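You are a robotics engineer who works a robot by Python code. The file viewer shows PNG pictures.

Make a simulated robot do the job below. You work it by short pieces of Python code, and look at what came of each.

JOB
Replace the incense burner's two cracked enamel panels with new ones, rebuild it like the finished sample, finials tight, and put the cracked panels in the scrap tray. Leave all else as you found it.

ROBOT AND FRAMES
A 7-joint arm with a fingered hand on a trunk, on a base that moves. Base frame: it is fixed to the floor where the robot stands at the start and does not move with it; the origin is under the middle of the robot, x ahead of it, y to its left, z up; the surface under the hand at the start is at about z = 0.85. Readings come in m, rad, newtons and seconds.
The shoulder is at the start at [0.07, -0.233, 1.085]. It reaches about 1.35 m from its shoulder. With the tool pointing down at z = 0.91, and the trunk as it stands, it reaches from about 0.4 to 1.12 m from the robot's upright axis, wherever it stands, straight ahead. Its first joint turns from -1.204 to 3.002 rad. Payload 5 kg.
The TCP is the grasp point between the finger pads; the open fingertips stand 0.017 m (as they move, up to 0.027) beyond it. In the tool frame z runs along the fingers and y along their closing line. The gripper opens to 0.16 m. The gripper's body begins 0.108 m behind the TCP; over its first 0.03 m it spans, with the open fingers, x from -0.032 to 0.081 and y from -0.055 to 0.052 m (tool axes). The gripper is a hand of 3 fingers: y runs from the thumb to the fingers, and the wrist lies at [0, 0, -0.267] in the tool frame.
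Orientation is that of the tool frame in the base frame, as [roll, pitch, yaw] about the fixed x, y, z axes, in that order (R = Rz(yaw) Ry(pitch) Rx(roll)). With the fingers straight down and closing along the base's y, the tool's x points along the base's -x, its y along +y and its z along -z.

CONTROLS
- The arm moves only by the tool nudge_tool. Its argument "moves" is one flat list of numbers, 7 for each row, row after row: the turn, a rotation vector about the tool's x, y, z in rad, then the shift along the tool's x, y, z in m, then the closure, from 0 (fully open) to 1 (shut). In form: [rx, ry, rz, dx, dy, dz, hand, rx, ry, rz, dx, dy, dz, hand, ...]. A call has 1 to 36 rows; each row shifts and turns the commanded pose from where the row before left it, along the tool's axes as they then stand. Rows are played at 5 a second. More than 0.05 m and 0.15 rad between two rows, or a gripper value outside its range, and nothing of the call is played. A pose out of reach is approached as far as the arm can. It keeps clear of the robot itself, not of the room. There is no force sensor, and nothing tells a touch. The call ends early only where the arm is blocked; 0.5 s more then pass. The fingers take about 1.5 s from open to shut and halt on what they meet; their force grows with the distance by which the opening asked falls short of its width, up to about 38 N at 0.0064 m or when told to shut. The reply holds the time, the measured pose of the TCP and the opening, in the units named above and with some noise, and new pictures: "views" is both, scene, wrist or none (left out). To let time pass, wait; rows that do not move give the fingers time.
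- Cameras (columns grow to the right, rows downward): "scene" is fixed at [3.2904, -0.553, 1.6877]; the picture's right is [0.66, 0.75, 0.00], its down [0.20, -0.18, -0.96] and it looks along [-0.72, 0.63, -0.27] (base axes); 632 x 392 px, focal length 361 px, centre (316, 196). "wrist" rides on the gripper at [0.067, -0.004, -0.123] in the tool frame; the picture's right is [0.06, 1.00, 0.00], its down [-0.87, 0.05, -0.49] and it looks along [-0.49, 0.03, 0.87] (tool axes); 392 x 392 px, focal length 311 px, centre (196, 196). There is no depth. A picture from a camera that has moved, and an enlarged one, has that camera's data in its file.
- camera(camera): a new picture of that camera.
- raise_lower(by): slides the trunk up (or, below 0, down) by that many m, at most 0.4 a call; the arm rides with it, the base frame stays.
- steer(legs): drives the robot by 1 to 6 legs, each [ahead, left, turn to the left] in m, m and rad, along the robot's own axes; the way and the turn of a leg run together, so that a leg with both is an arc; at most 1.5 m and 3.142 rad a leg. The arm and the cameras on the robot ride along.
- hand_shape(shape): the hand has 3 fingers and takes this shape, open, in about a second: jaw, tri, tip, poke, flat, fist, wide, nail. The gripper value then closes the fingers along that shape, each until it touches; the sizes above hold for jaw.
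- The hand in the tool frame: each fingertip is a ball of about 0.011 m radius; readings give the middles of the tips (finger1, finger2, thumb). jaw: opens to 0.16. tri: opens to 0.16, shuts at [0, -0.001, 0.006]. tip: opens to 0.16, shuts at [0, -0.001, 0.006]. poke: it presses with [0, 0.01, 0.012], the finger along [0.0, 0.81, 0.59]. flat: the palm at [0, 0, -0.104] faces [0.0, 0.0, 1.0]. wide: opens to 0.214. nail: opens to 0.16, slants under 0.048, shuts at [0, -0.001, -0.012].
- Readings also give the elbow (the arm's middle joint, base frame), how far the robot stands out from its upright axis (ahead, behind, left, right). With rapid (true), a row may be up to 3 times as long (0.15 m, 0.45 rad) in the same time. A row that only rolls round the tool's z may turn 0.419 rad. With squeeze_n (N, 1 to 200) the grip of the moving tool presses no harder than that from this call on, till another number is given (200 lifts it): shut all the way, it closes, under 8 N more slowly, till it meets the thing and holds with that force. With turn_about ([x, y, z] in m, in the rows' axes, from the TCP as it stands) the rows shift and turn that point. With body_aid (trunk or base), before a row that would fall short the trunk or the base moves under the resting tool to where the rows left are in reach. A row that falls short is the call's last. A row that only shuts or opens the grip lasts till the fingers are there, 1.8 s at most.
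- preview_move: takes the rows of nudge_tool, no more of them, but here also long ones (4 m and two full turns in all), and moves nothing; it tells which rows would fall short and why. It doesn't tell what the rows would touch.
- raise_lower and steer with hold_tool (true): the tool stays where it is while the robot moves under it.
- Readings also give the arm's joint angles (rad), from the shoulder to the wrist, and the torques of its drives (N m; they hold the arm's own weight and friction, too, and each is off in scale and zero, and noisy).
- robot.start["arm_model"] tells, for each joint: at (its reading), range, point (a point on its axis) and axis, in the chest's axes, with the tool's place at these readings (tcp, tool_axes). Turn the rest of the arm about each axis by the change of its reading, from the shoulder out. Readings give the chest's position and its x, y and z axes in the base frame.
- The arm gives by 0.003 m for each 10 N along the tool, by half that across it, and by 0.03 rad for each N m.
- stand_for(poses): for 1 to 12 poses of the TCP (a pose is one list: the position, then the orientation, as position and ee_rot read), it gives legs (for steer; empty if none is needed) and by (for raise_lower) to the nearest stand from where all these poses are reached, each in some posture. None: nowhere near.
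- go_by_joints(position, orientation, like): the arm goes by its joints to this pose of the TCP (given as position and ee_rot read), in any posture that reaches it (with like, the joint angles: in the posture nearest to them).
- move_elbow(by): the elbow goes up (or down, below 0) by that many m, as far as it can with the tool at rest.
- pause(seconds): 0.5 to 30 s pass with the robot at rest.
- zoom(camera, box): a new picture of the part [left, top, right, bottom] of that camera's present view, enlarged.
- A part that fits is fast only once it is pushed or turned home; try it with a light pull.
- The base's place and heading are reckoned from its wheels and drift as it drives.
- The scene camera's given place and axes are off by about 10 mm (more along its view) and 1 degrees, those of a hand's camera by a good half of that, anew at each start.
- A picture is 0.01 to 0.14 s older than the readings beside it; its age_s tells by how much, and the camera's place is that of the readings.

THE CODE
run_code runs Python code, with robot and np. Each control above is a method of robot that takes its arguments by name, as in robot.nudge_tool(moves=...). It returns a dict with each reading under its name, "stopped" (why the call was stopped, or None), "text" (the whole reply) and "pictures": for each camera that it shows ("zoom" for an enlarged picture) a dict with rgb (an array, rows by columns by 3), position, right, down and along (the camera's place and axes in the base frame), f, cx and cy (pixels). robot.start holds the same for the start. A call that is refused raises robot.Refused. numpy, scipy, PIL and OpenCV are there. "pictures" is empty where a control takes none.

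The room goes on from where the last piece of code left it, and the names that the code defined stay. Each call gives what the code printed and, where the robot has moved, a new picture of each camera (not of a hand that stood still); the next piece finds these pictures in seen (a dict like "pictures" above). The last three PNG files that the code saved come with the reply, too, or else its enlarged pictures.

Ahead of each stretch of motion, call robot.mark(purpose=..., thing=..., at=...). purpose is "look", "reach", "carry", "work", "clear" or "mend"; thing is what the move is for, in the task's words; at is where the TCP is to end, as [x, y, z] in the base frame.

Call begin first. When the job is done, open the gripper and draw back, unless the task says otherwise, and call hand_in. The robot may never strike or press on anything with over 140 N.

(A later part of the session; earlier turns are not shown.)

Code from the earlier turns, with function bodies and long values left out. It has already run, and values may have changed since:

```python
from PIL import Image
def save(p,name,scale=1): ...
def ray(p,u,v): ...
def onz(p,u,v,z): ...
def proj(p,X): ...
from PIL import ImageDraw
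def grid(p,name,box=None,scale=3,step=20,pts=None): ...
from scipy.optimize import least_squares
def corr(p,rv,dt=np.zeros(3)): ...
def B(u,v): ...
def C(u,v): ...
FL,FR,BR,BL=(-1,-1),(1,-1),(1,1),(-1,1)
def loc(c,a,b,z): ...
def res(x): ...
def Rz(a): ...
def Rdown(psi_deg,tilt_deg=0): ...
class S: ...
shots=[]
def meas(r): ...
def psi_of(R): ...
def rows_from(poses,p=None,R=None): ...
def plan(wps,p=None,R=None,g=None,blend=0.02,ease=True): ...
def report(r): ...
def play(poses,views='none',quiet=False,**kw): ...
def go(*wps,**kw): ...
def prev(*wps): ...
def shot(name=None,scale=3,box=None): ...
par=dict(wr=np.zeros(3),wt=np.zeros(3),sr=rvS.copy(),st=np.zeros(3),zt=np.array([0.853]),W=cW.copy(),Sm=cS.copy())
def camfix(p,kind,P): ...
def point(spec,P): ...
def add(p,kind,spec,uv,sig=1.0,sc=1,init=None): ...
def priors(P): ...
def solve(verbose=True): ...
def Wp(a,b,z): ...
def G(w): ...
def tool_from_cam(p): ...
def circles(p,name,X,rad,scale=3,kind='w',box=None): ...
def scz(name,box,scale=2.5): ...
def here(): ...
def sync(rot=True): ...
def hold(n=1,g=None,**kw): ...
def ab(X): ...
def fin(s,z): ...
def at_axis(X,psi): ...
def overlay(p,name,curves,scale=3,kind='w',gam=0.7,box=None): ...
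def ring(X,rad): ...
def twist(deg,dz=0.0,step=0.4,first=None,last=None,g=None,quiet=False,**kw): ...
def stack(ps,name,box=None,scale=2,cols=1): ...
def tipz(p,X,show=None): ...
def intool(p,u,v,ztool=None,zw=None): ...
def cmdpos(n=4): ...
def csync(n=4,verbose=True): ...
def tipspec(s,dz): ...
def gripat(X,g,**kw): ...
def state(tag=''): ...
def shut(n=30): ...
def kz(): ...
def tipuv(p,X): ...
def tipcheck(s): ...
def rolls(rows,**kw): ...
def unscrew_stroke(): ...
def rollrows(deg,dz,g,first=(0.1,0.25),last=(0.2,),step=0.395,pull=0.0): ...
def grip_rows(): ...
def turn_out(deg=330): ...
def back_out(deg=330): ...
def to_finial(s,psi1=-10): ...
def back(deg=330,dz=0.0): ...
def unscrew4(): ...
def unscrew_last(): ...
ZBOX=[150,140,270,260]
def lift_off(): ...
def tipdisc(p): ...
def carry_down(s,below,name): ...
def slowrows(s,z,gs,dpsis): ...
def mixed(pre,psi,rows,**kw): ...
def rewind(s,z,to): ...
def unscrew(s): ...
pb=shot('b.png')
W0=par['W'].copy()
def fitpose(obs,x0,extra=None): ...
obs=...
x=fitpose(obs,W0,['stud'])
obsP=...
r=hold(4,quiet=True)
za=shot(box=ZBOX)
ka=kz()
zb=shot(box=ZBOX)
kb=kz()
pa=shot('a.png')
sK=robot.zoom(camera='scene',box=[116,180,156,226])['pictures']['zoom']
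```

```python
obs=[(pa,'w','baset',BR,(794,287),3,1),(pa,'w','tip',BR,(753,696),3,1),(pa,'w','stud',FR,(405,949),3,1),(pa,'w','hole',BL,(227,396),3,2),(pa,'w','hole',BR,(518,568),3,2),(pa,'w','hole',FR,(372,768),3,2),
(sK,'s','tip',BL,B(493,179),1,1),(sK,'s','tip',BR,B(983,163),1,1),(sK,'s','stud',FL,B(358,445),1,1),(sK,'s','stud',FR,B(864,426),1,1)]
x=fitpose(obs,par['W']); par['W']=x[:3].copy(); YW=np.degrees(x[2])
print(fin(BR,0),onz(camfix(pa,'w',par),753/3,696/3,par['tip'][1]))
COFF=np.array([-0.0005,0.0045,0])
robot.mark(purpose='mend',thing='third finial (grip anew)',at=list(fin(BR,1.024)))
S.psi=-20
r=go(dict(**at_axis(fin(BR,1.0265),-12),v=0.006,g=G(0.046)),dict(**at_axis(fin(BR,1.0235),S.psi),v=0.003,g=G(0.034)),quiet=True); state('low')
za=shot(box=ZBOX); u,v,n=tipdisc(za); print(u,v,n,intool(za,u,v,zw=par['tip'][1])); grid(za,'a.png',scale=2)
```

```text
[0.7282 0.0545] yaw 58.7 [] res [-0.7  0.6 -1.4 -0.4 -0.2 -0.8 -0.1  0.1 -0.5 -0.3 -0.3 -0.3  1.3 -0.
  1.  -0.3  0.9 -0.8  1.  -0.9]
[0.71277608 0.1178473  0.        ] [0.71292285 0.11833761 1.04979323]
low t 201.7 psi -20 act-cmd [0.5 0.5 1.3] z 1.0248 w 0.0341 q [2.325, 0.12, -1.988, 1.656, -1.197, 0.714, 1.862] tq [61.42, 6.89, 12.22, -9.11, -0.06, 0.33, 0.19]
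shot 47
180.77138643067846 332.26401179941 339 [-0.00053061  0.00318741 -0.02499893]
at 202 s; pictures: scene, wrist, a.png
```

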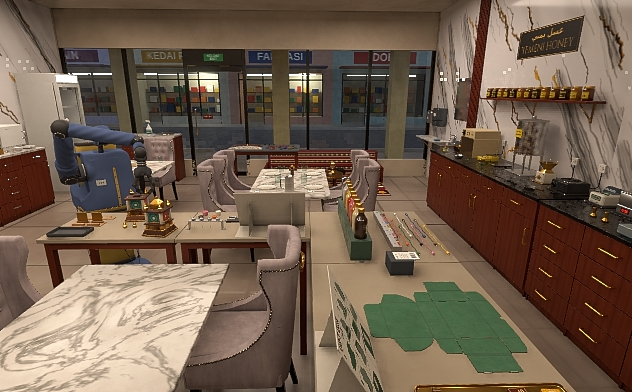

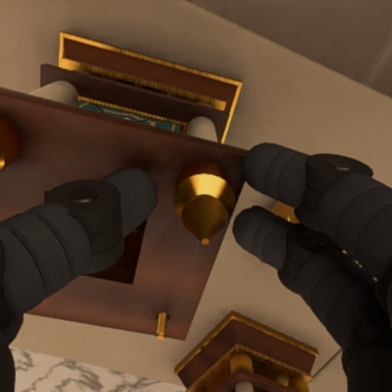

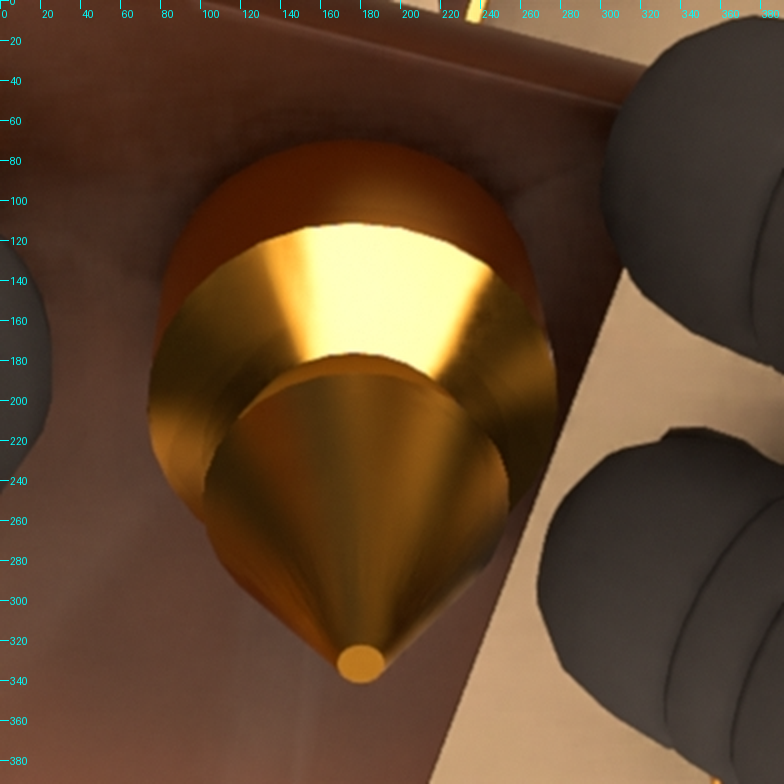

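```python
GF=G(0.011)
r=hold(1,g=GF,squeeze_n=30,quiet=True); state('shut'); print(r['fingertips'])
r=robot.pause(seconds=1.0); S.last=r; state('shut'); print(r['fingertips'])
za=shot(box=ZBOX); u,v,n=tipdisc(za); print(u,v,n,intool(za,u,v,zw=par['tip'][1])); grid(za,'a.png',scale=2)
ka=kz(); stack([ka],'c.png',scale=2.5)
```

```text
shut t 203.0 psi -20 act-cmd [ 0.5 -0.2 -0.7] z 1.0228 w 0.0172 q [2.323, 0.12, -1.99, 1.656, -1.196, 0.712, 1.861] tq [62.02, 6.85, 13.93, -9.61, 0.4, 0.22, 0.2]
[[0.0152, 0.0149, 0.0041], [-0.015, 0.014, 0.0039], [-0.0005, -0.0166, 0.003]]
shut t 204.0 psi -20 act-cmd [ 0.4 -0.3 -0.7] z 1.0228 w 0.017 q [2.323, 0.122, -1.99, 1.658, -1.194, 0.712, 1.861] tq [62.26, 6.61, 13.89, -9.6, 0.45, 0.3, 0.27]
[[0.0152, 0.0149, 0.0041], [-0.015, 0.014, 0.0039], [-0.0007, -0.0158, 0.0034]]
shot 48
185.61242603550295 336.6568047337278 338 [ 0.00043929  0.00357104 -0.02695554]
at 204 s; pictures: scene, wrist, a.png, c.png
```

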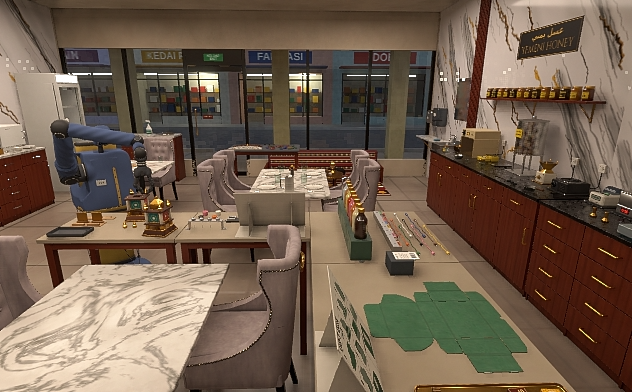

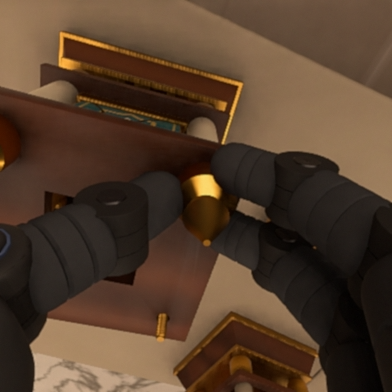

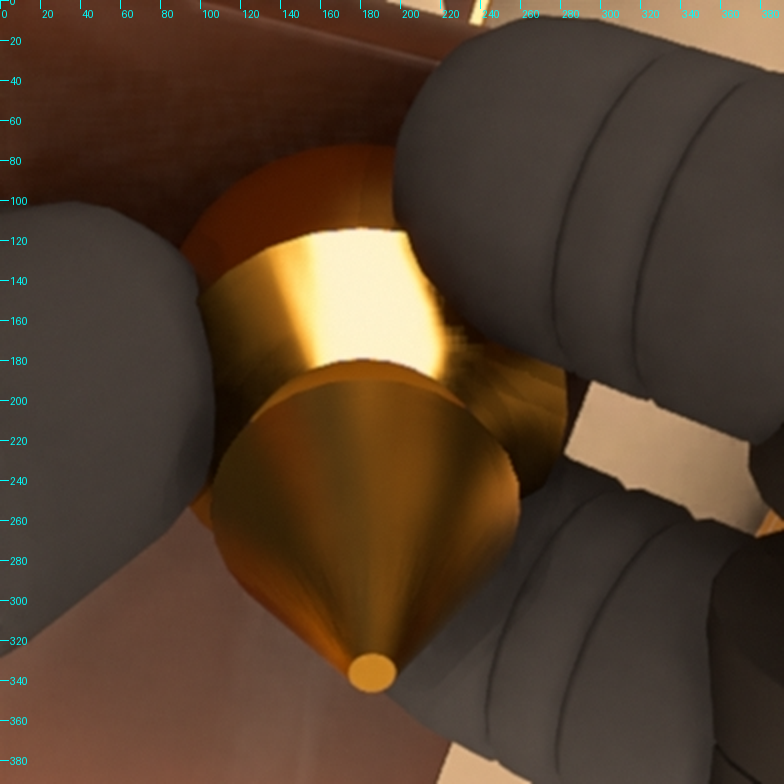

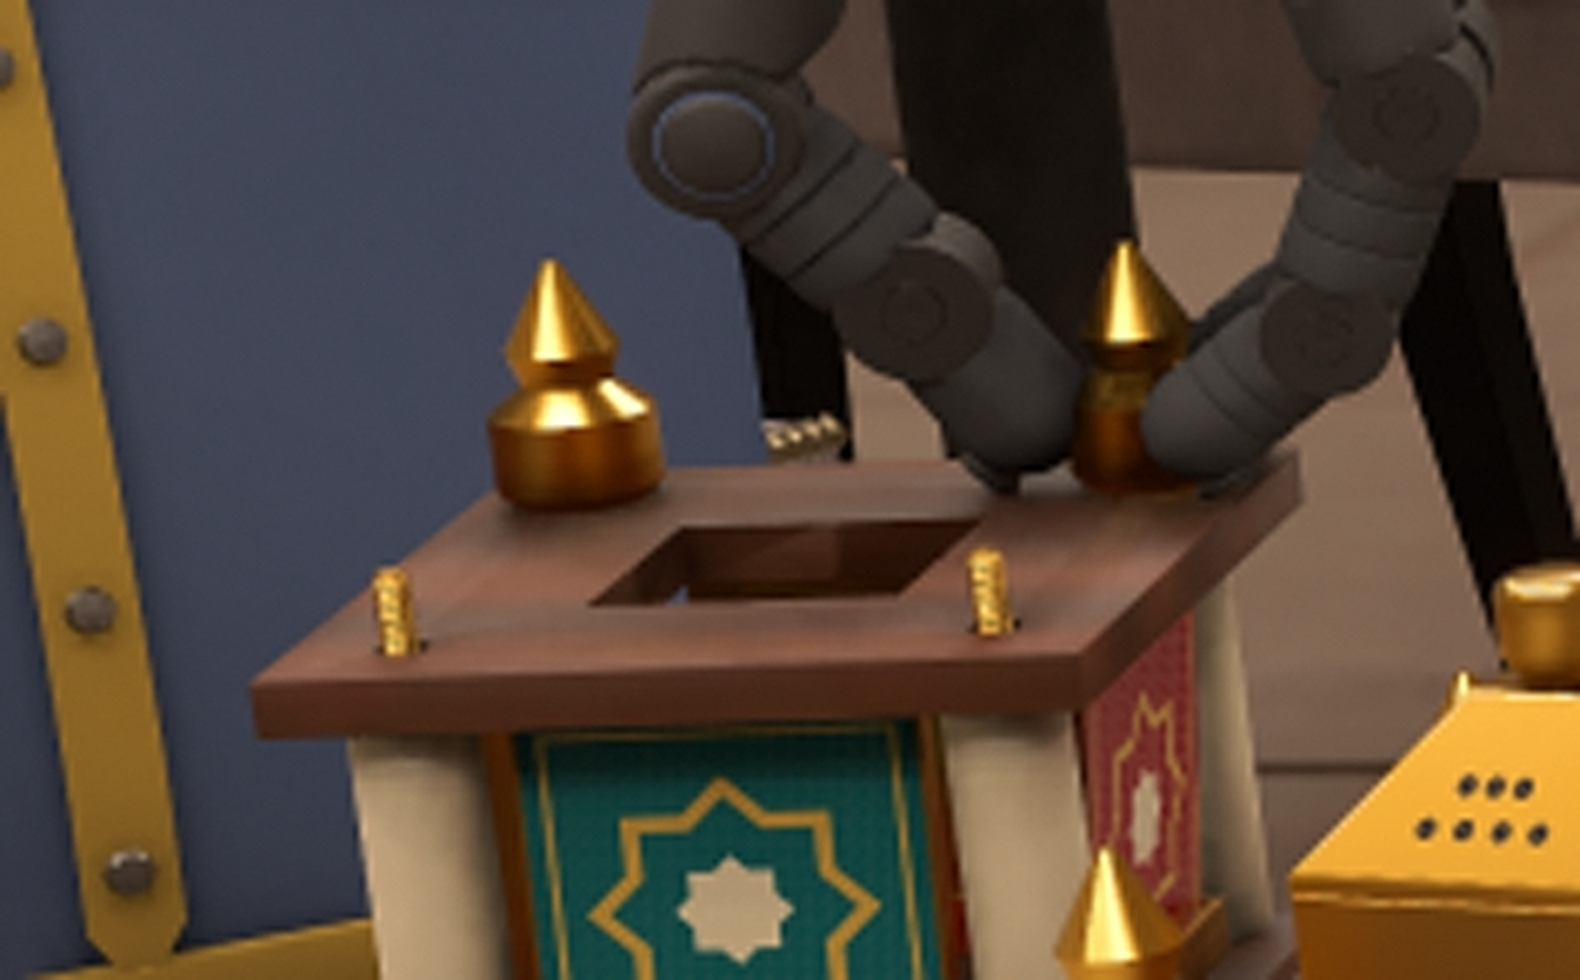

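```python
COFF=np.array([0.0,0.004,0])
robot.mark(purpose='work',thing='third finial (unscrew)',at=list(S.p))
rolls([(0.03,0,GF),(0.05,0,GF),(0.08,0,GF),(0.1,0,GF),(0.1,0,GF),(0.1,0,GF),(0.06,0,GF)]); state('30deg'); print(S.last['fingertips'])
zb=shot(box=ZBOX); kb=kz()
stack([za,zb],'b.png',scale=2,cols=2); stack([ka,kb],'c.png',scale=2)
```

```text
30deg t 205.8 psi 9.794 act-cmd [ 2.4 -0.2  0.9] z 1.0244 w 0.0146 q [2.374, 0.101, -2.068, 1.663, -1.094, 0.756, 1.384] tq [63.38, 6.74, 15.34, -9.81, 1.02, 1.26, 0.16]
[[0.015, 0.0148, 0.0047], [-0.0153, 0.0098, 0.0036], [0.0002, -0.0138, 0.002]]
shot 49
at 206 s; pictures: scene, wrist, b.png, c.png
```

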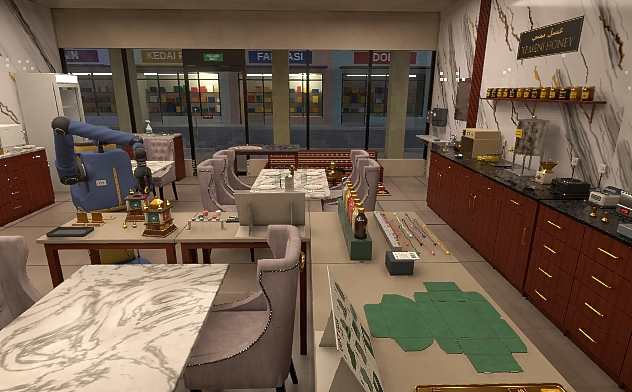

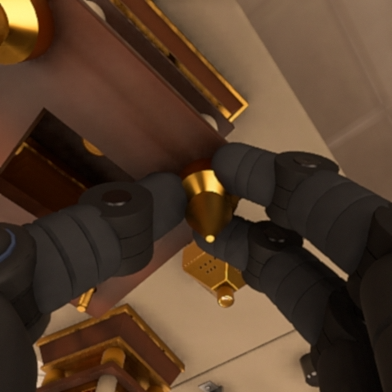

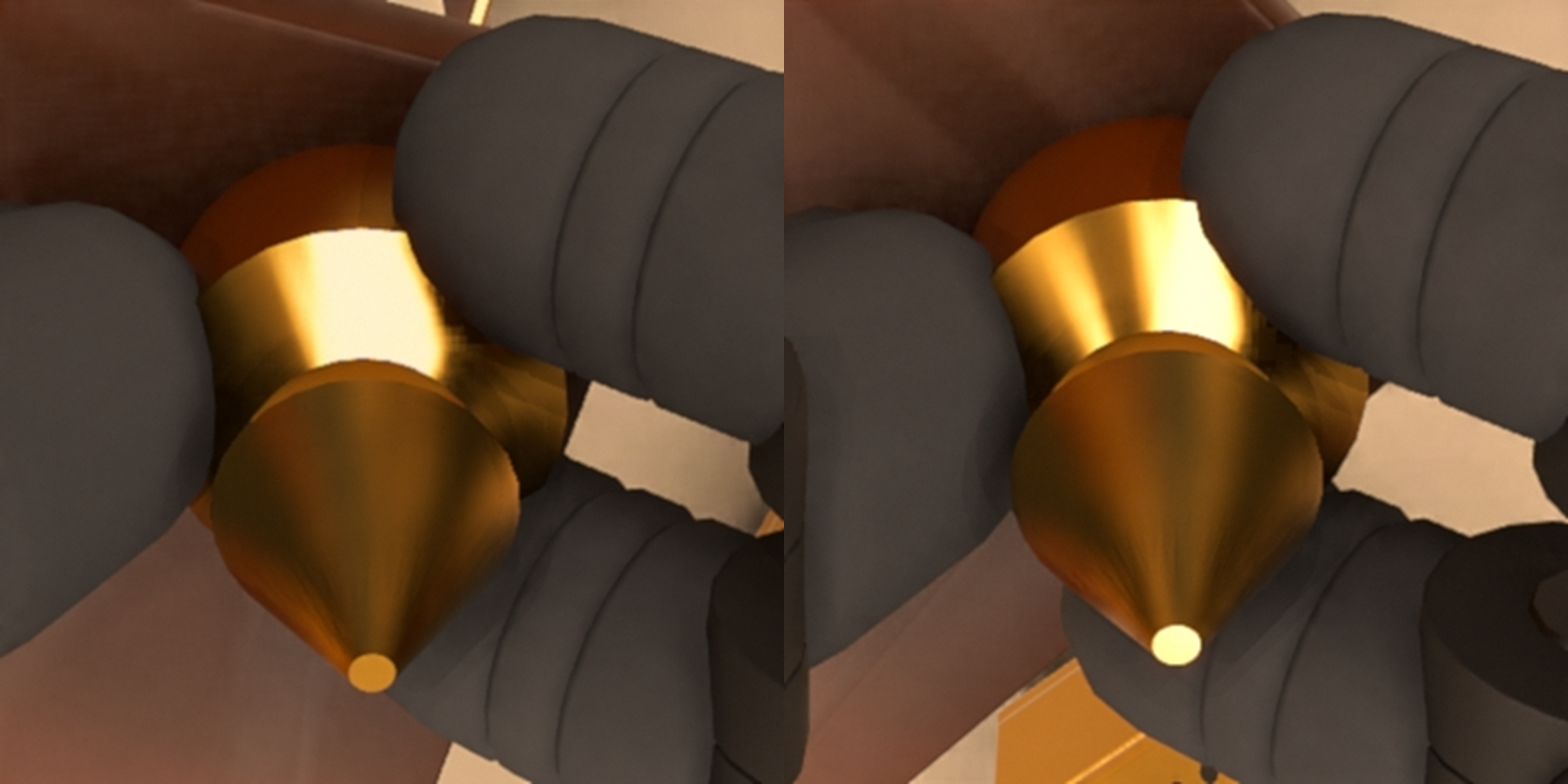

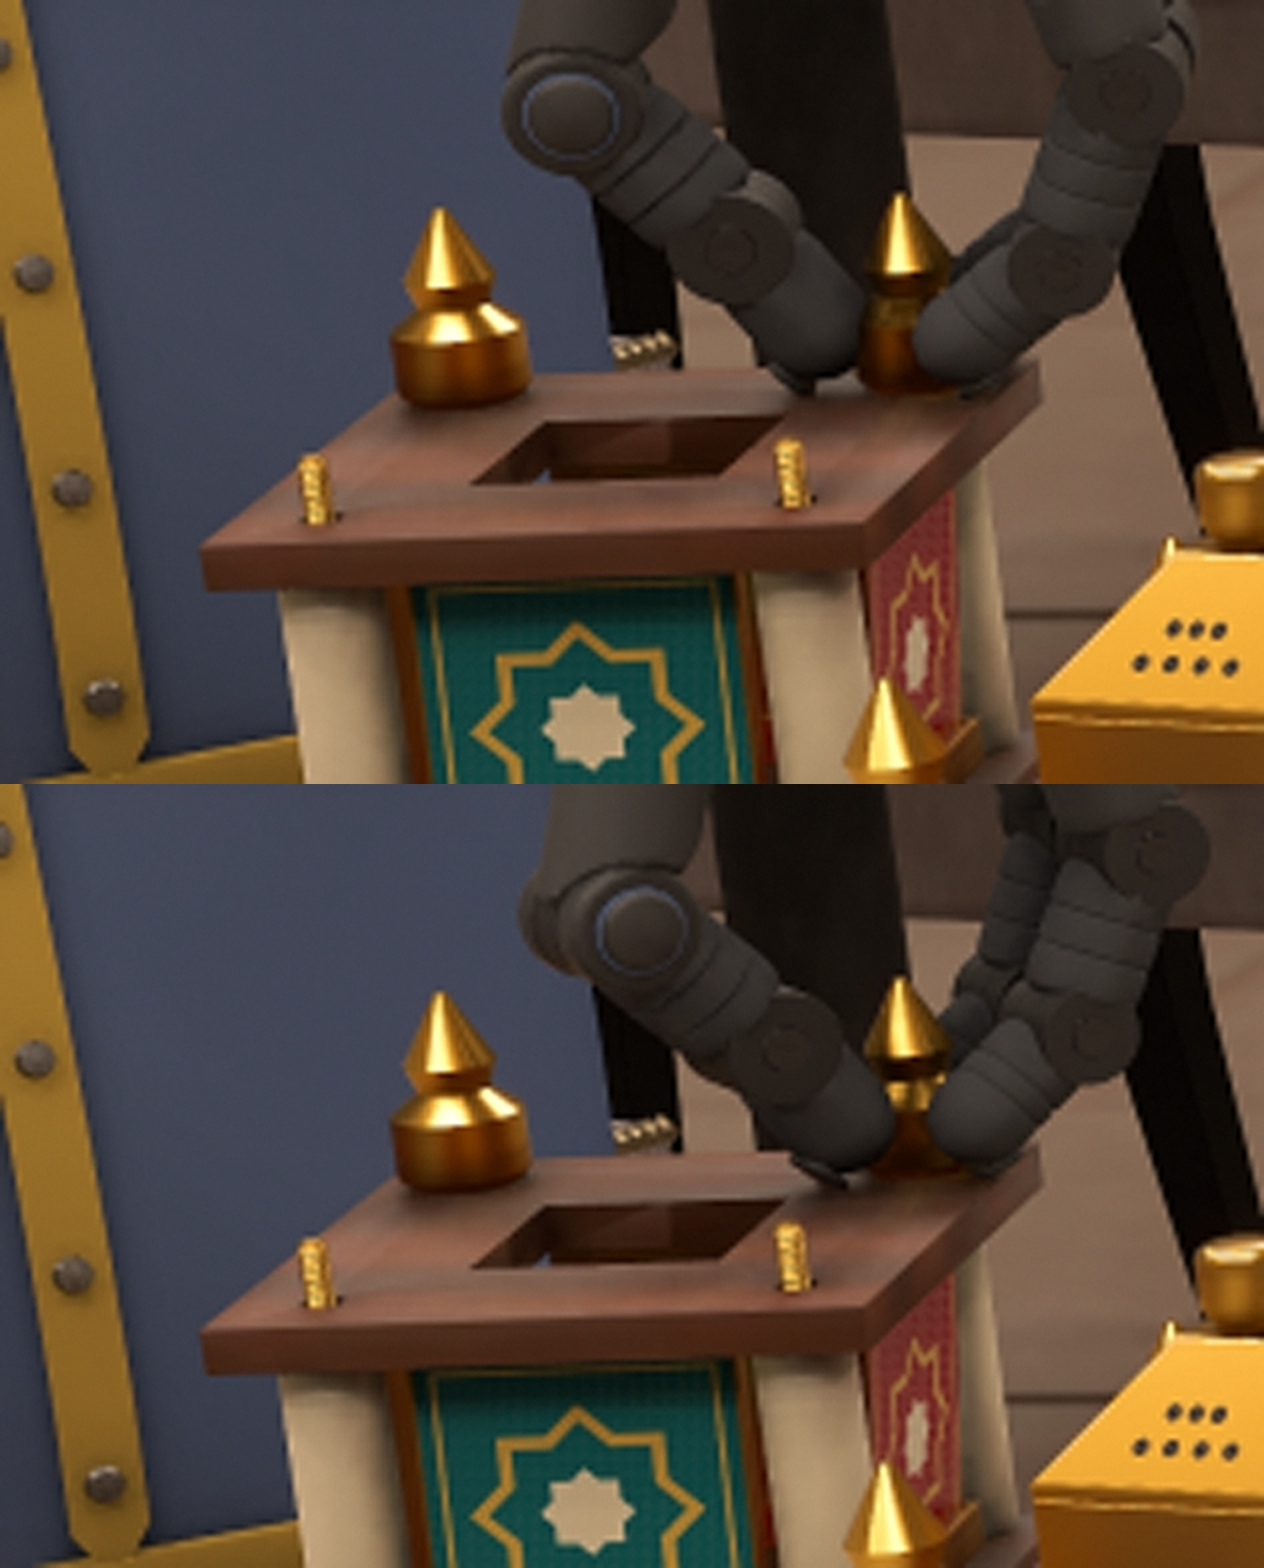

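```python
from scipy.ndimage import map_coordinates,gaussian_filter
def facet(p,dz=0.0):
    """radius of the collar's top edge against the angle, in the base frame"""
    c=camfix(p,'w',par); u,v,n=tipdisc(p); X=onz(c,u,v,par['tip'][1]+dz); X[2]=par['top'][1]+0.0155+dz
    tp,tR=tool_from_cam(p); a0=np.arctan2(tR[1,0],tR[0,0])
    ang=np.radians(np.arange(-20,55,0.5)); rr=np.arange(0.011,0.0155,0.00002); g=gaussian_filter(p['rgb'][...,1].astype(float),0.7); out=[]
    for a in ang:
        pts=X+np.outer(rr,[np.cos(a0+a),np.sin(a0+a),0]); uv=proj(c,pts)-0.5; y=map_coordinates(g,[uv[:,1],uv[:,0]],order=3)
        d=np.clip(-np.gradient(y),0,None); i=d.argmax(); w=d[max(i-12,0):i+13]**2; out.append((rr[max(i-12,0):i+13]*w).sum()/w.sum())
    out=np.array(out); return np.degrees(ang),out,np.degrees(a0)
import matplotlib; matplotlib.use('Agg'); import matplotlib.pyplot as plt
fig,ax=plt.subplots(3,1,figsize=(11,8))
for a_,p in zip(ax,(shots[47],za,zb)):
    an,r_,a0=facet(p); m=(an>-15)&(an<40); r2=r_-np.polyval(np.polyfit(an[m],r_[m],2),an); a_.plot(an,r2*1000); a_.set_ylim(-.15,.15); a_.set_title('hand %.1f  r %.4f'%(a0,np.median(r_))); a_.grid()
fig.tight_layout(); fig.savefig('a.png')
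```

```text
Traceback (most recent call last):
  File "code53", line 11, in <module>
    import matplotlib; matplotlib.use('Agg'); import matplotlib.pyplot as plt
    ^^^^^^^^^^^^^^^^^
ModuleNotFoundError: No module named 'matplotlib'
at 206 s; pictures: none, as the robot has not moved
```

```python
def facetplot(ps,name,dzs=None):
    im=Image.new('RGB',(1200,260*len(ps)),'white'); d=ImageDraw.Draw(im)
    for i,p in enumerate(ps):
        an,r_,a0=facet(p,dzs[i] if dzs else 0); m=(an>-8)&(an<40); r2=r_-np.polyval(np.polyfit(an[m],r_[m],2),an)
        for t in range(-20,56,5): d.line([((t+20)*16,260*i),((t+20)*16,260*i+255)],fill=(220,220,220)); d.text(((t+20)*16,260*i+240),str(t),fill='black')
        d.line([((a+20)*16,260*i+130-np.clip(v*1e6,-120,120)) for a,v in zip(an,r2)],fill='blue',width=2); d.text((5,260*i+5),'hand %.1f r %.4f'%(a0,np.median(r_)),fill='black')
    im.save(name)
facetplot([shots[47],za,zb],'a.png')
zc=shot('b.png',box=[178,152,238,212],scale=3)
```

```text
shot 50
at 206 s; pictures: a.png, b.png
```

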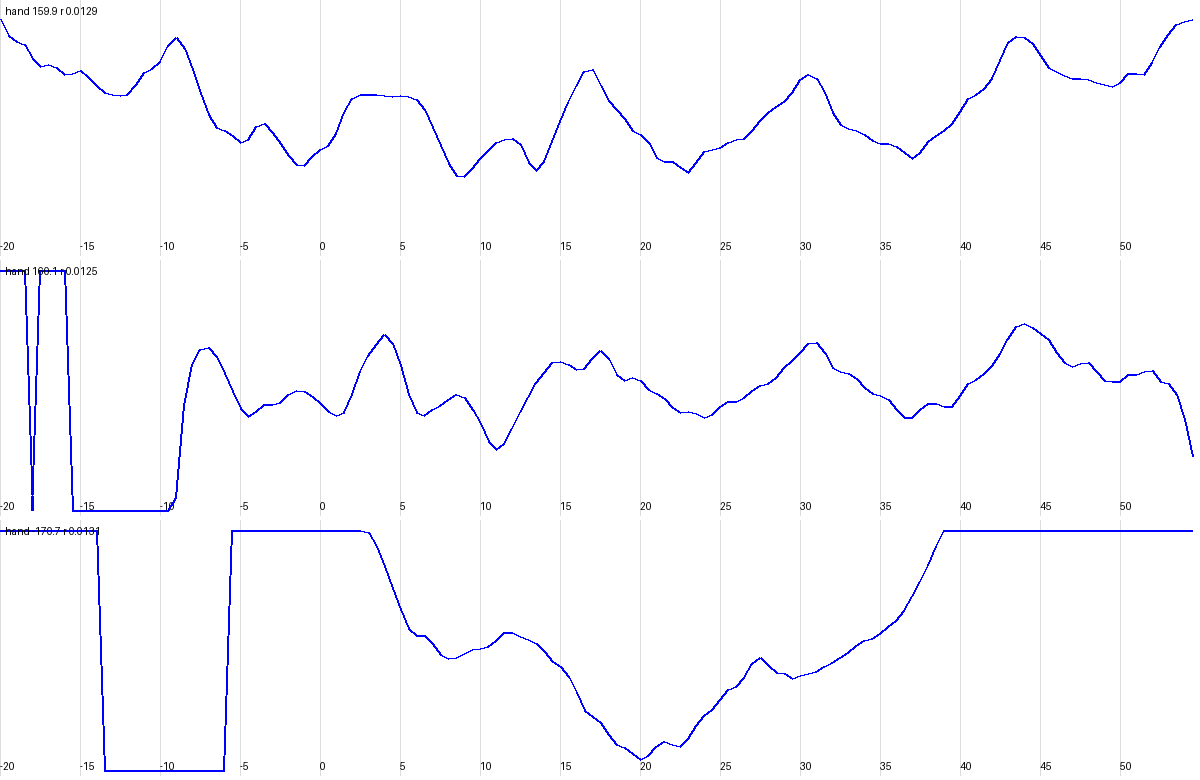

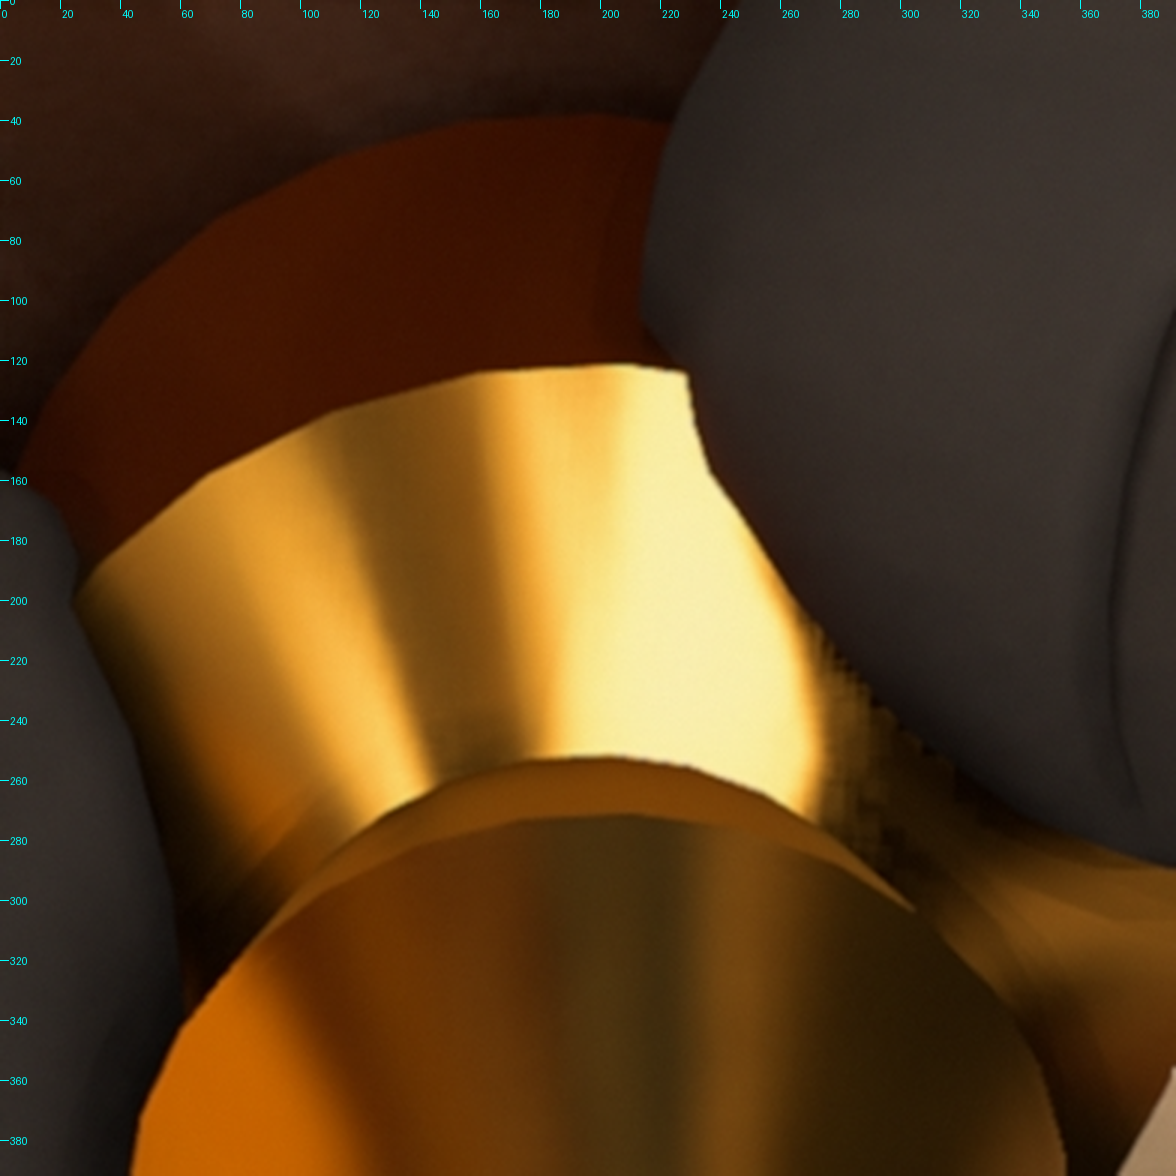

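```python
def facet2(p,X):
    """phase (deg, base frame, mod 360/28) of the facets on the collar's top edge; X is the edge's middle"""
    c=camfix(p,'w',par); tp,tR=tool_from_cam(p); a0=np.arctan2(tR[1,0],tR[0,0])
    ang=np.radians(np.arange(-4,48,0.25)); rr=np.arange(0.0108,0.0152,0.00001); g=gaussian_filter(np.log(p['rgb'][...,1].astype(float)+15),1.0); out=[]
    for a in ang:
        pts=X+np.outer(rr,[np.cos(a0+a),np.sin(a0+a),0]); uv=proj(c,pts)-0.5; y=map_coordinates(g,[uv[:,1],uv[:,0]],order=3,mode='nearest')
        i=np.argmin(np.gradient(y)); lo,hi=max(i-25,0),min(i+25,len(rr)-1); yy=np.exp(y[lo:hi+1]); f=np.clip((yy-yy[-1])/(yy[0]-yy[-1]),0,1); out.append(rr[lo]+f.sum()*1e-5)
    out=np.array(out); A=np.c_[np.vander(ang,5),np.cos(28*(ang+a0)),np.sin(28*(ang+a0))]
    w=np.ones(len(ang))
    for it in range(6):
        k=np.linalg.lstsq(A*w[:,None],out*w,rcond=None)[0]; e=out-A@k; w=1/np.sqrt(1+(e/2e-5)**2)
    ph=np.degrees(np.arctan2(k[-1],k[-2]))/28%(360/28)
    return round(ph,1),'hand',round(np.degrees(a0),1),'rel',round((ph-np.degrees(a0))%(360/28),1),'amp um',round(np.hypot(k[-1],k[-2])*1e6),'fit um',round(np.median(abs(e))*1e6),'r',round(np.median(out),4)
FBOX=[178,152,238,212]
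def phase(dz=0.0):
    z=shot(box=ZBOX); u,v,n=tipdisc(z); X=onz(camfix(z,'w',par),u,v,par['tip'][1]+dz); X[2]=par['top'][1]+0.0155+dz
    f=shot(box=FBOX); r=facet2(f,X); print('facets',r); return r
for p in (shots[47],za,zb):
    u,v,n=tipdisc(p); X=onz(camfix(p,'w',par),u,v,par['tip'][1]); X[2]=par['top'][1]+0.0155; print(facet2(p,X))
print(facet2(zc,X))
rolls([(0.03,0,GF),(0.05,0,GF),(0.03,0,GF)]); state('+6'); print(S.last['fingertips']); phase();
```

```text
(np.float64(9.9), 'hand', np.float64(159.9), 'rel', np.float64(4.3), 'amp um', 38, 'fit um', 7, 'r', np.float64(0.0129))
(np.float64(10.4), 'hand', np.float64(160.1), 'rel', np.float64(4.6), 'amp um', 30, 'fit um', 7, 'r', np.float64(0.0126))
(np.float64(10.3), 'hand', np.float64(-170.7), 'rel', np.float64(1.0), 'amp um', 33, 'fit um', 6, 'r', np.float64(0.0131))
(np.float64(10.2), 'hand', np.float64(-170.7), 'rel', np.float64(0.9), 'amp um', 34, 'fit um', 6, 'r', np.float64(0.013))
+6 t 207.0 psi 16.097 act-cmd [2.8 1.  1.5] z 1.025 w 0.0105 q [2.386, 0.098, -2.08, 1.667, -1.075, 0.759, 1.269] tq [61.0, 6.74, 14.43, -7.95, 0.07, 2.38, 0.02]
[[0.0148, 0.0177, 0.007], [-0.0147, 0.0066, 0.003], [-0.0004, -0.0147, 0.0037]]
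shot 51
shot 52
facets (np.float64(4.5), 'hand', np.float64(-163.8), 'rel', np.float64(1.1), 'amp um', 32, 'fit um', 5, 'r', np.float64(0.0127))
at 207 s; pictures: scene, wrist, 441_zoom.png, 442_zoom.png
```

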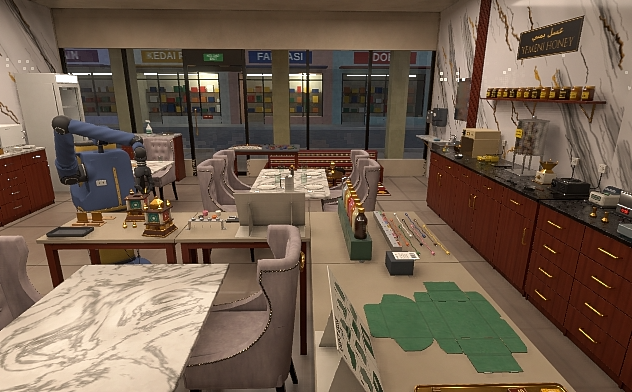

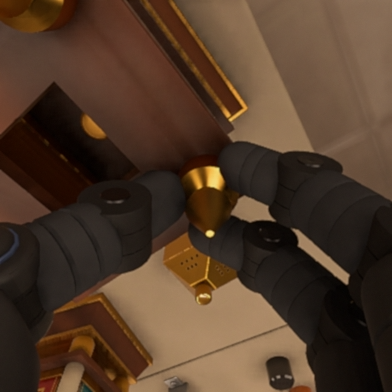

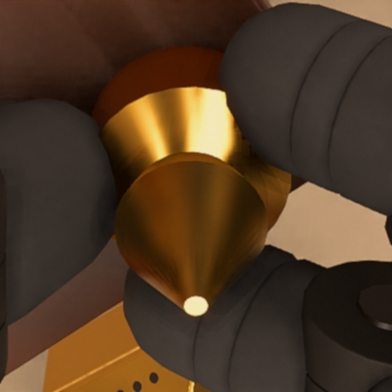

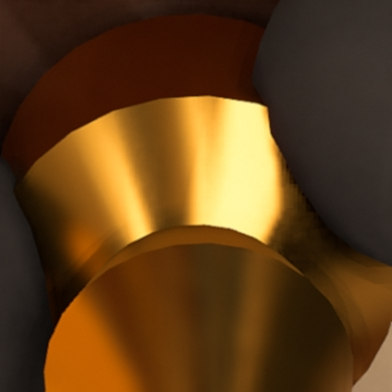

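```python
def locate(s,dz=0.0,verbose=True):
    z=shot(box=ZBOX); u,v,n=tipdisc(z); X=onz(camfix(z,'w',par),u,v,par['tip'][1]+dz)
    if verbose: print('finial - model mm',((X-fin(s,X[2]))*1000).round(1)[:2],'in tool',(intool(z,u,v,zw=par['tip'][1]+dz)*1000).round(1),n)
    return X
ZF=par['top'][1]+0.0165
rewind(BR,ZF,-80); state('back'); locate(BR); phase()
r=hold(1,g=GF,squeeze_n=18,quiet=True); state('shut'); print(r['fingertips']); phase()
rolls([(0.03,0,GF),(0.08,0,GF),(0.12,0,GF),(0.08,0,GF),(0.03,0,GF)]); state('+19.5'); print(S.last['fingertips']); phase(); grid(shots[-2],'a.png',scale=2)
```

```text
back t 209.3 psi -80.0 act-cmd [0.6 0.9 0.5] z 1.0242 w 0.0357 q [2.278, 0.133, -1.92, 1.646, -1.272, 0.674, 2.89] tq [63.68, 7.44, 13.2, -8.72, -0.12, 0.22, 0.27]
shot 53
finial - model mm [-1.8 -0. ] in tool [ -0.4   1.4 -25.6] 374
shot 54
shot 55
facets (np.float64(5.5), 'hand', np.float64(99.9), 'rel', np.float64(8.4), 'amp um', 31, 'fit um', 6, 'r', np.float64(0.0126))
shut t 210.3 psi -80.0 act-cmd [-0.5  0.6  0.2] z 1.0239 w 0.0155 q [2.278, 0.134, -1.92, 1.648, -1.272, 0.675, 2.887] tq [63.8, 8.02, 13.42, -9.71, 0.24, -0.35, 0.13]
[[0.0149, 0.0149, 0.0049], [-0.0146, 0.0144, 0.0054], [-0.0003, -0.0168, 0.0042]]
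shot 56
shot 57
facets (np.float64(5.6), 'hand', np.float64(100.1), 'rel', np.float64(8.4), 'amp um', 29, 'fit um', 6, 'r', np.float64(0.0126))
+19.5 t 211.8 psi -60.519 act-cmd [ 1.3  0.5 -0.8] z 1.023 w 0.0115 q [2.306, 0.126, -1.962, 1.653, -1.23, 0.702, 2.56] tq [64.85, 8.9, 13.24, -10.37, 0.2, -0.62, 0.18]
[[0.0158, 0.0134, 0.0054], [-0.0145, 0.01, 0.0045], [0.0003, -0.0164, 0.0042]]
shot 58
shot 59
facets (np.float64(7.5), 'hand', np.float64(119.5), 'rel', np.float64(3.7), 'amp um', 33, 'fit um', 8, 'r', np.float64(0.0123))
at 212 s; pictures: scene, wrist, a.png
```

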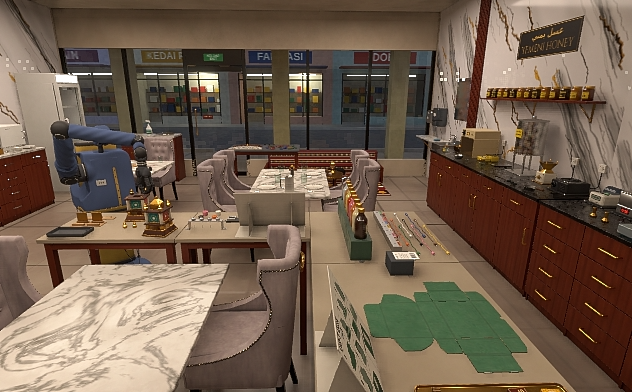

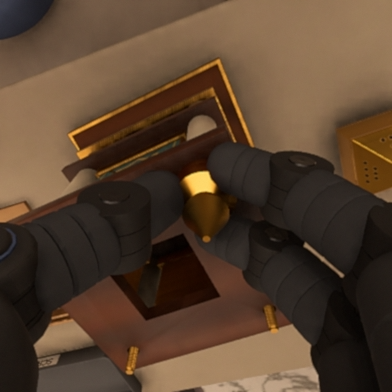

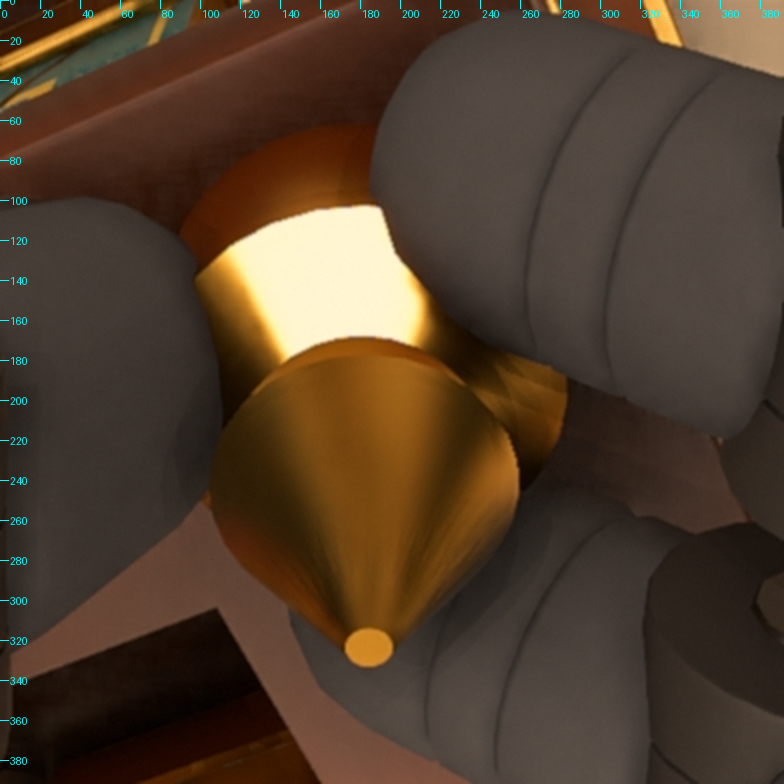

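```python
for i in range(2):
    rolls([(0.04,0,GF),(0.047,0,GF)]); state('+5'); print(S.last['fingertips']); phase()
grid(shots[-2],'a.png',scale=2); pa=shot('b.png'); ka=kz(); stack([ka],'c.png',scale=2.5)
```

```text
+5 t 213.4 psi -55.534 act-cmd [ 0.4 -0.4  1.3] z 1.025 w 0.0101 q [2.311, 0.126, -1.967, 1.655, -1.216, 0.703, 2.475] tq [57.35, 6.69, 11.77, -8.69, 0.5, -0.31, 0.45]
[[0.0152, 0.0155, 0.0068], [-0.0156, 0.0139, 0.0057], [-0.0004, -0.0159, 0.0051]]
shot 60
shot 61
facets (np.float64(3.0), 'hand', np.float64(124.8), 'rel', np.float64(6.8), 'amp um', 29, 'fit um', 7, 'r', np.float64(0.0127))
+5 t 214.3 psi -50.549 act-cmd [-0.4  0.2  0.2] z 1.0239 w 0.0113 q [2.316, 0.115, -1.981, 1.646, -1.213, 0.719, 2.377] tq [59.7, 5.6, 11.83, -9.42, 0.41, -0.19, 0.63]
[[0.0151, 0.0162, 0.0074], [-0.0148, 0.016, 0.0055], [-0.0005, -0.0173, 0.0041]]
shot 62
shot 63
facets (np.float64(2.6), 'hand', np.float64(129.9), 'rel', np.float64(1.3), 'amp um', 29, 'fit um', 6, 'r', np.float64(0.0125))
shot 64
at 214 s; pictures: scene, wrist, a.png, b.png, c.png
```

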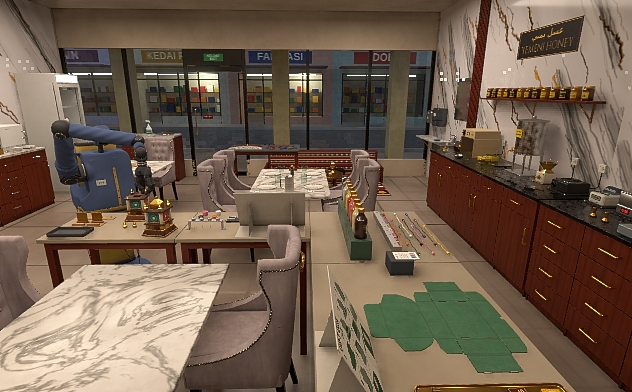

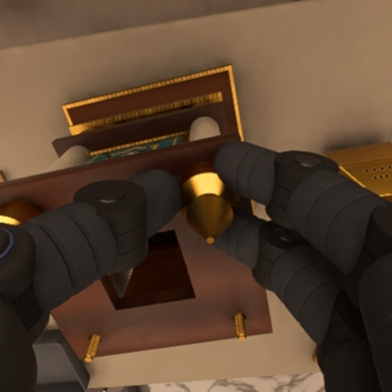

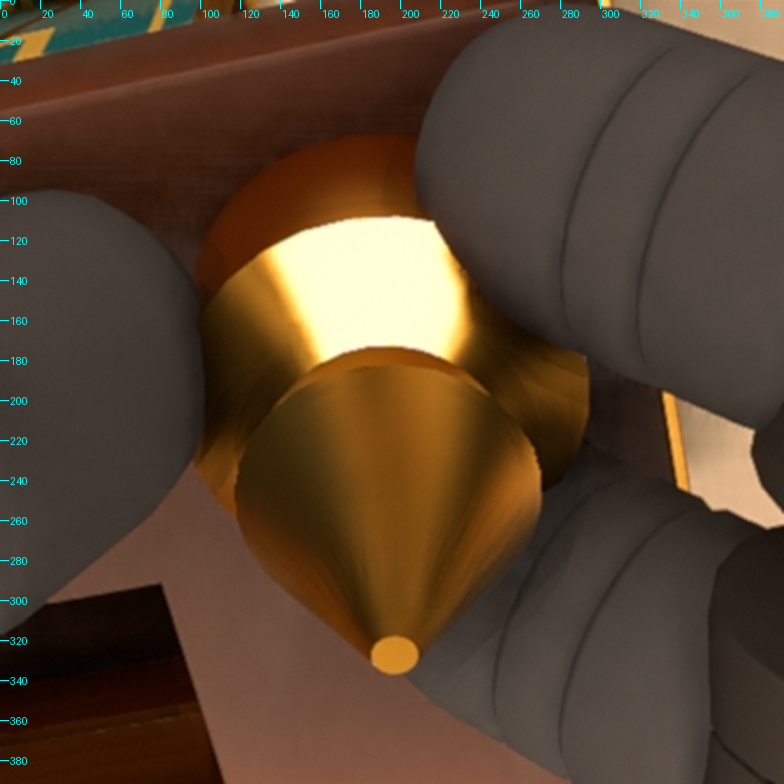

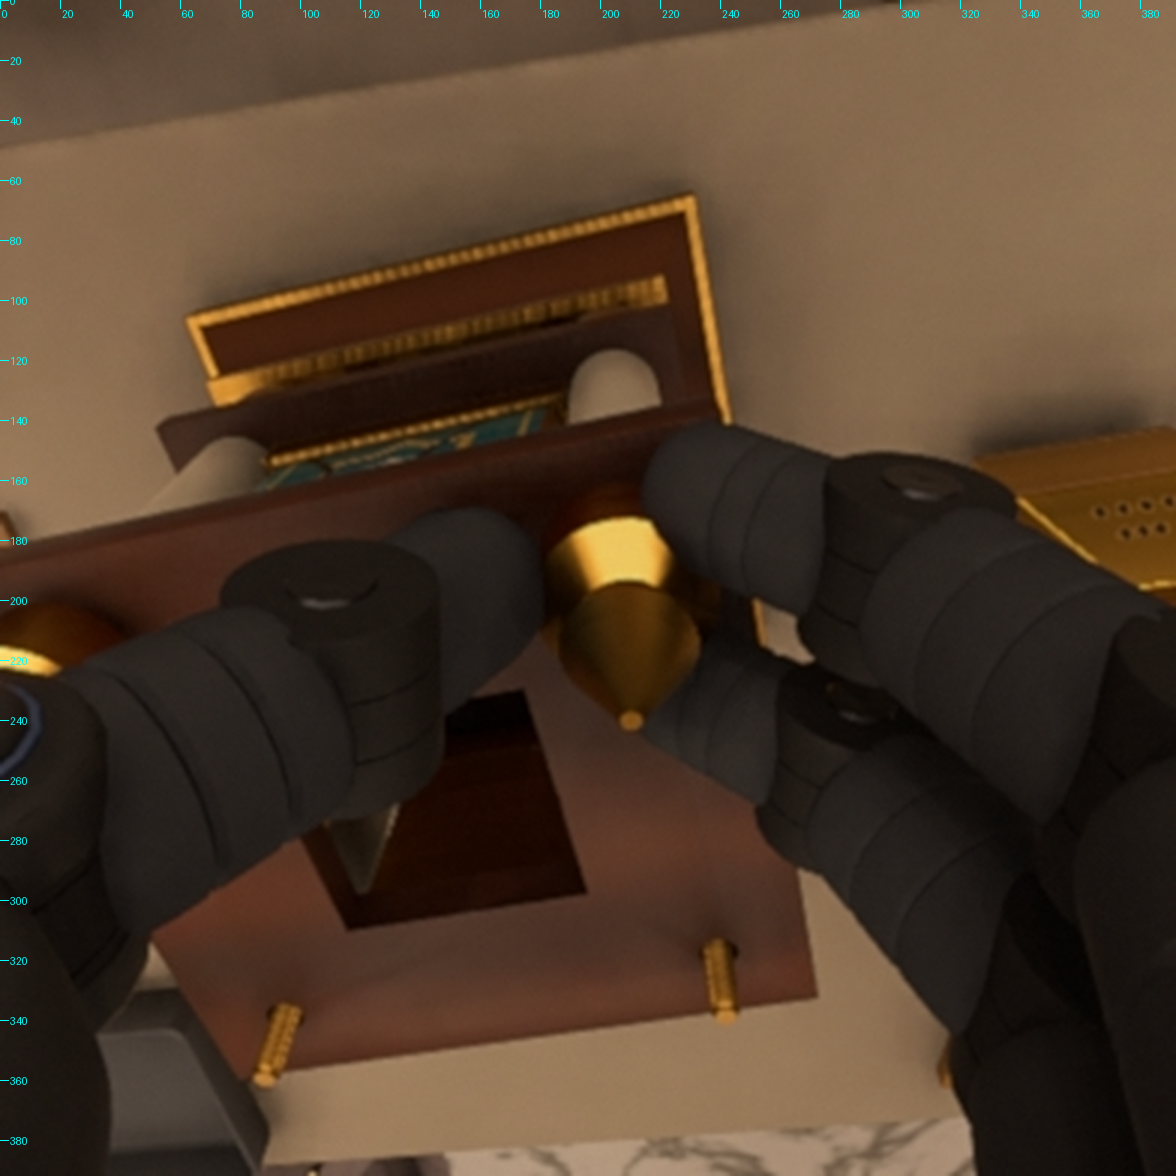

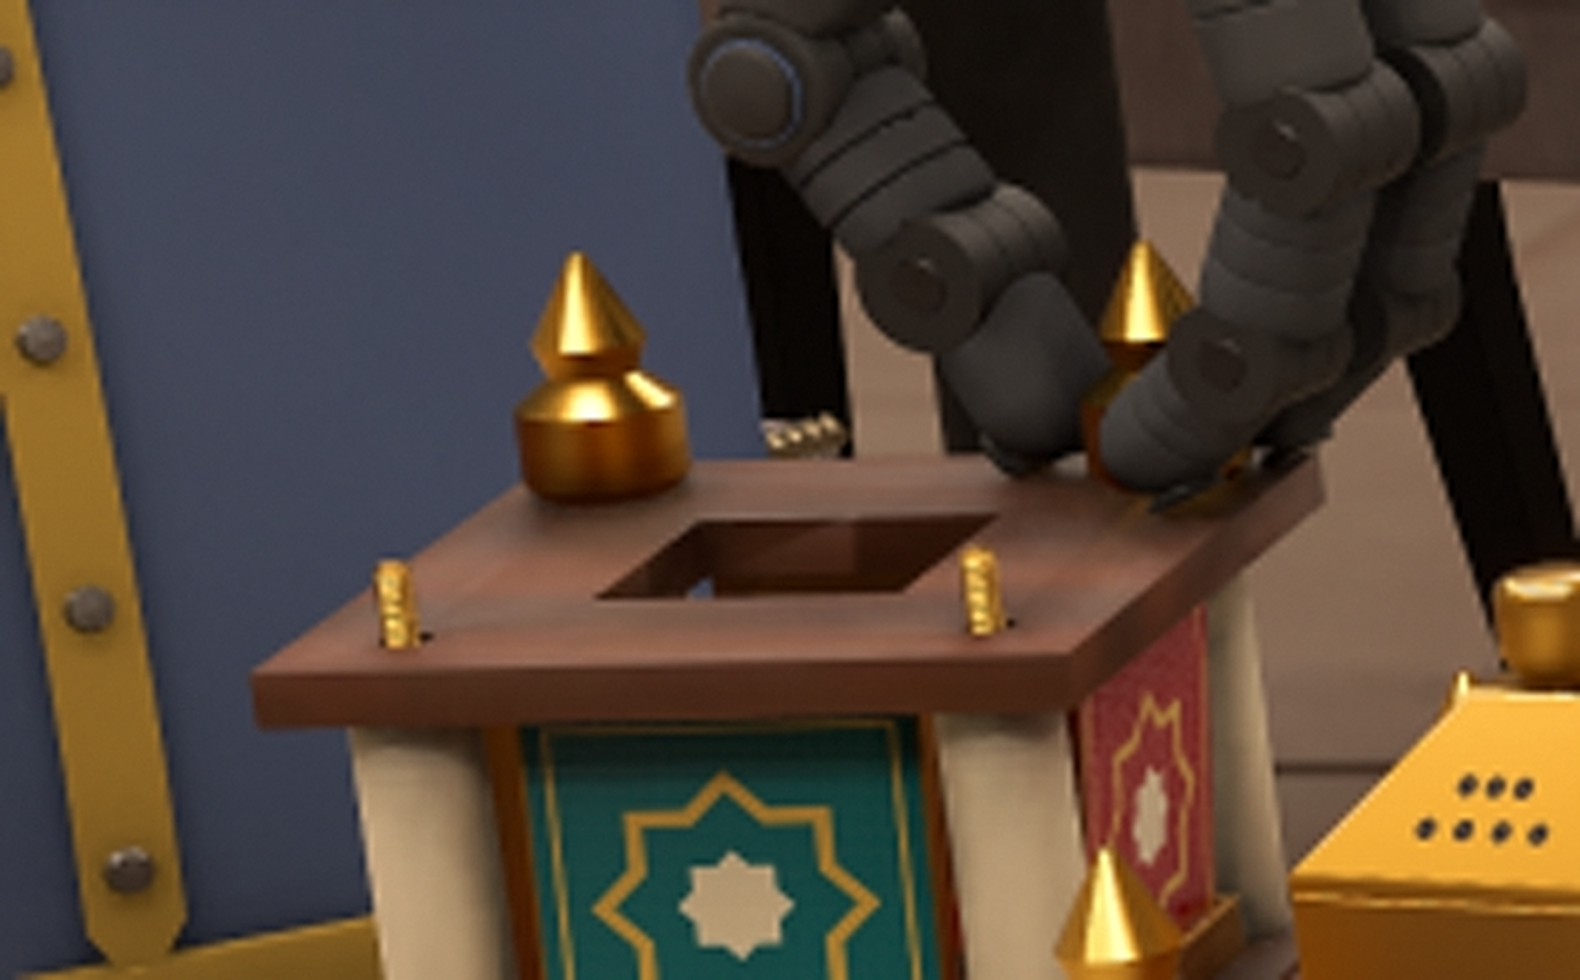

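```python
obs=[(pa,'w','baset',BR,(694,197),3,1),(pa,'w','baset',BL,(187,319),3,1),(pa,'w','tip',BR,(631,720),3,1),(pa,'w','stud',FR,(726,1015),3,1),(pa,'w','stud',FL,(264,1079),3,1),
(ka,'s','tip',BL,(575,252),2.5,1),(ka,'s','tip',BR,(1141,240),2.5,1),(ka,'s','stud',FL,(394,566),2.5,1),(ka,'s','stud',FR,(978,550),2.5,1)]
x=fitpose(obs,par['W']); par['W']=x[:3].copy(); YW=np.degrees(x[2])
robot.mark(purpose='mend',thing='third finial (grip anew)',at=list(fin(BR,1.021)))
COFF=np.array([0.0,0.0045,0])
csync(2); rewind(BR,1.0245,YW-45-15); 
r=go(dict(**at_axis(fin(BR,1.0205),S.psi),v=0.002,g=G(0.030)),quiet=True); state('low'); print(r['fingertips']); locate(BR); grid(shots[-1],'a.png',scale=2)
ka=robot.zoom(camera='scene',box=[133,190,145,198])['pictures']['zoom']; stack([ka],'c.png',scale=2.5)
```

```text
[0.7255 0.0556] yaw 56.34 [] res [ 0.2 -1.1 -0.3 -0.3  0.9 -0.   1.2  0.1  1.3 -0.2 -0.3  0.6 -0.5 -0.3
 -1.5 -1.7 -0.7 -1.8]
csync [ 0.3 -0.2  0.1] [ 0.  0. -0.] actual-cmd [-0.7  0.4  0.1]
low t 217.2 psi -3.661 act-cmd [ 0.6 -0.7  1. ] z 1.0215 w 0.0251 q [2.389, 0.087, -2.094, 1.669, -1.058, 0.768, 1.63] tq [57.75, 6.17, 12.11, -10.17, 0.91, -0.15, 0.08]
[[0.0156, 0.0158, 0.0038], [-0.0151, 0.0168, 0.0041], [0.0001, -0.0173, 0.0013]]
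shot 65
finial - model mm [ 1.9 -0.2] in tool [ -0.4   4.6 -27.6] 556
at 218 s; pictures: scene, wrist, a.png, c.png
```

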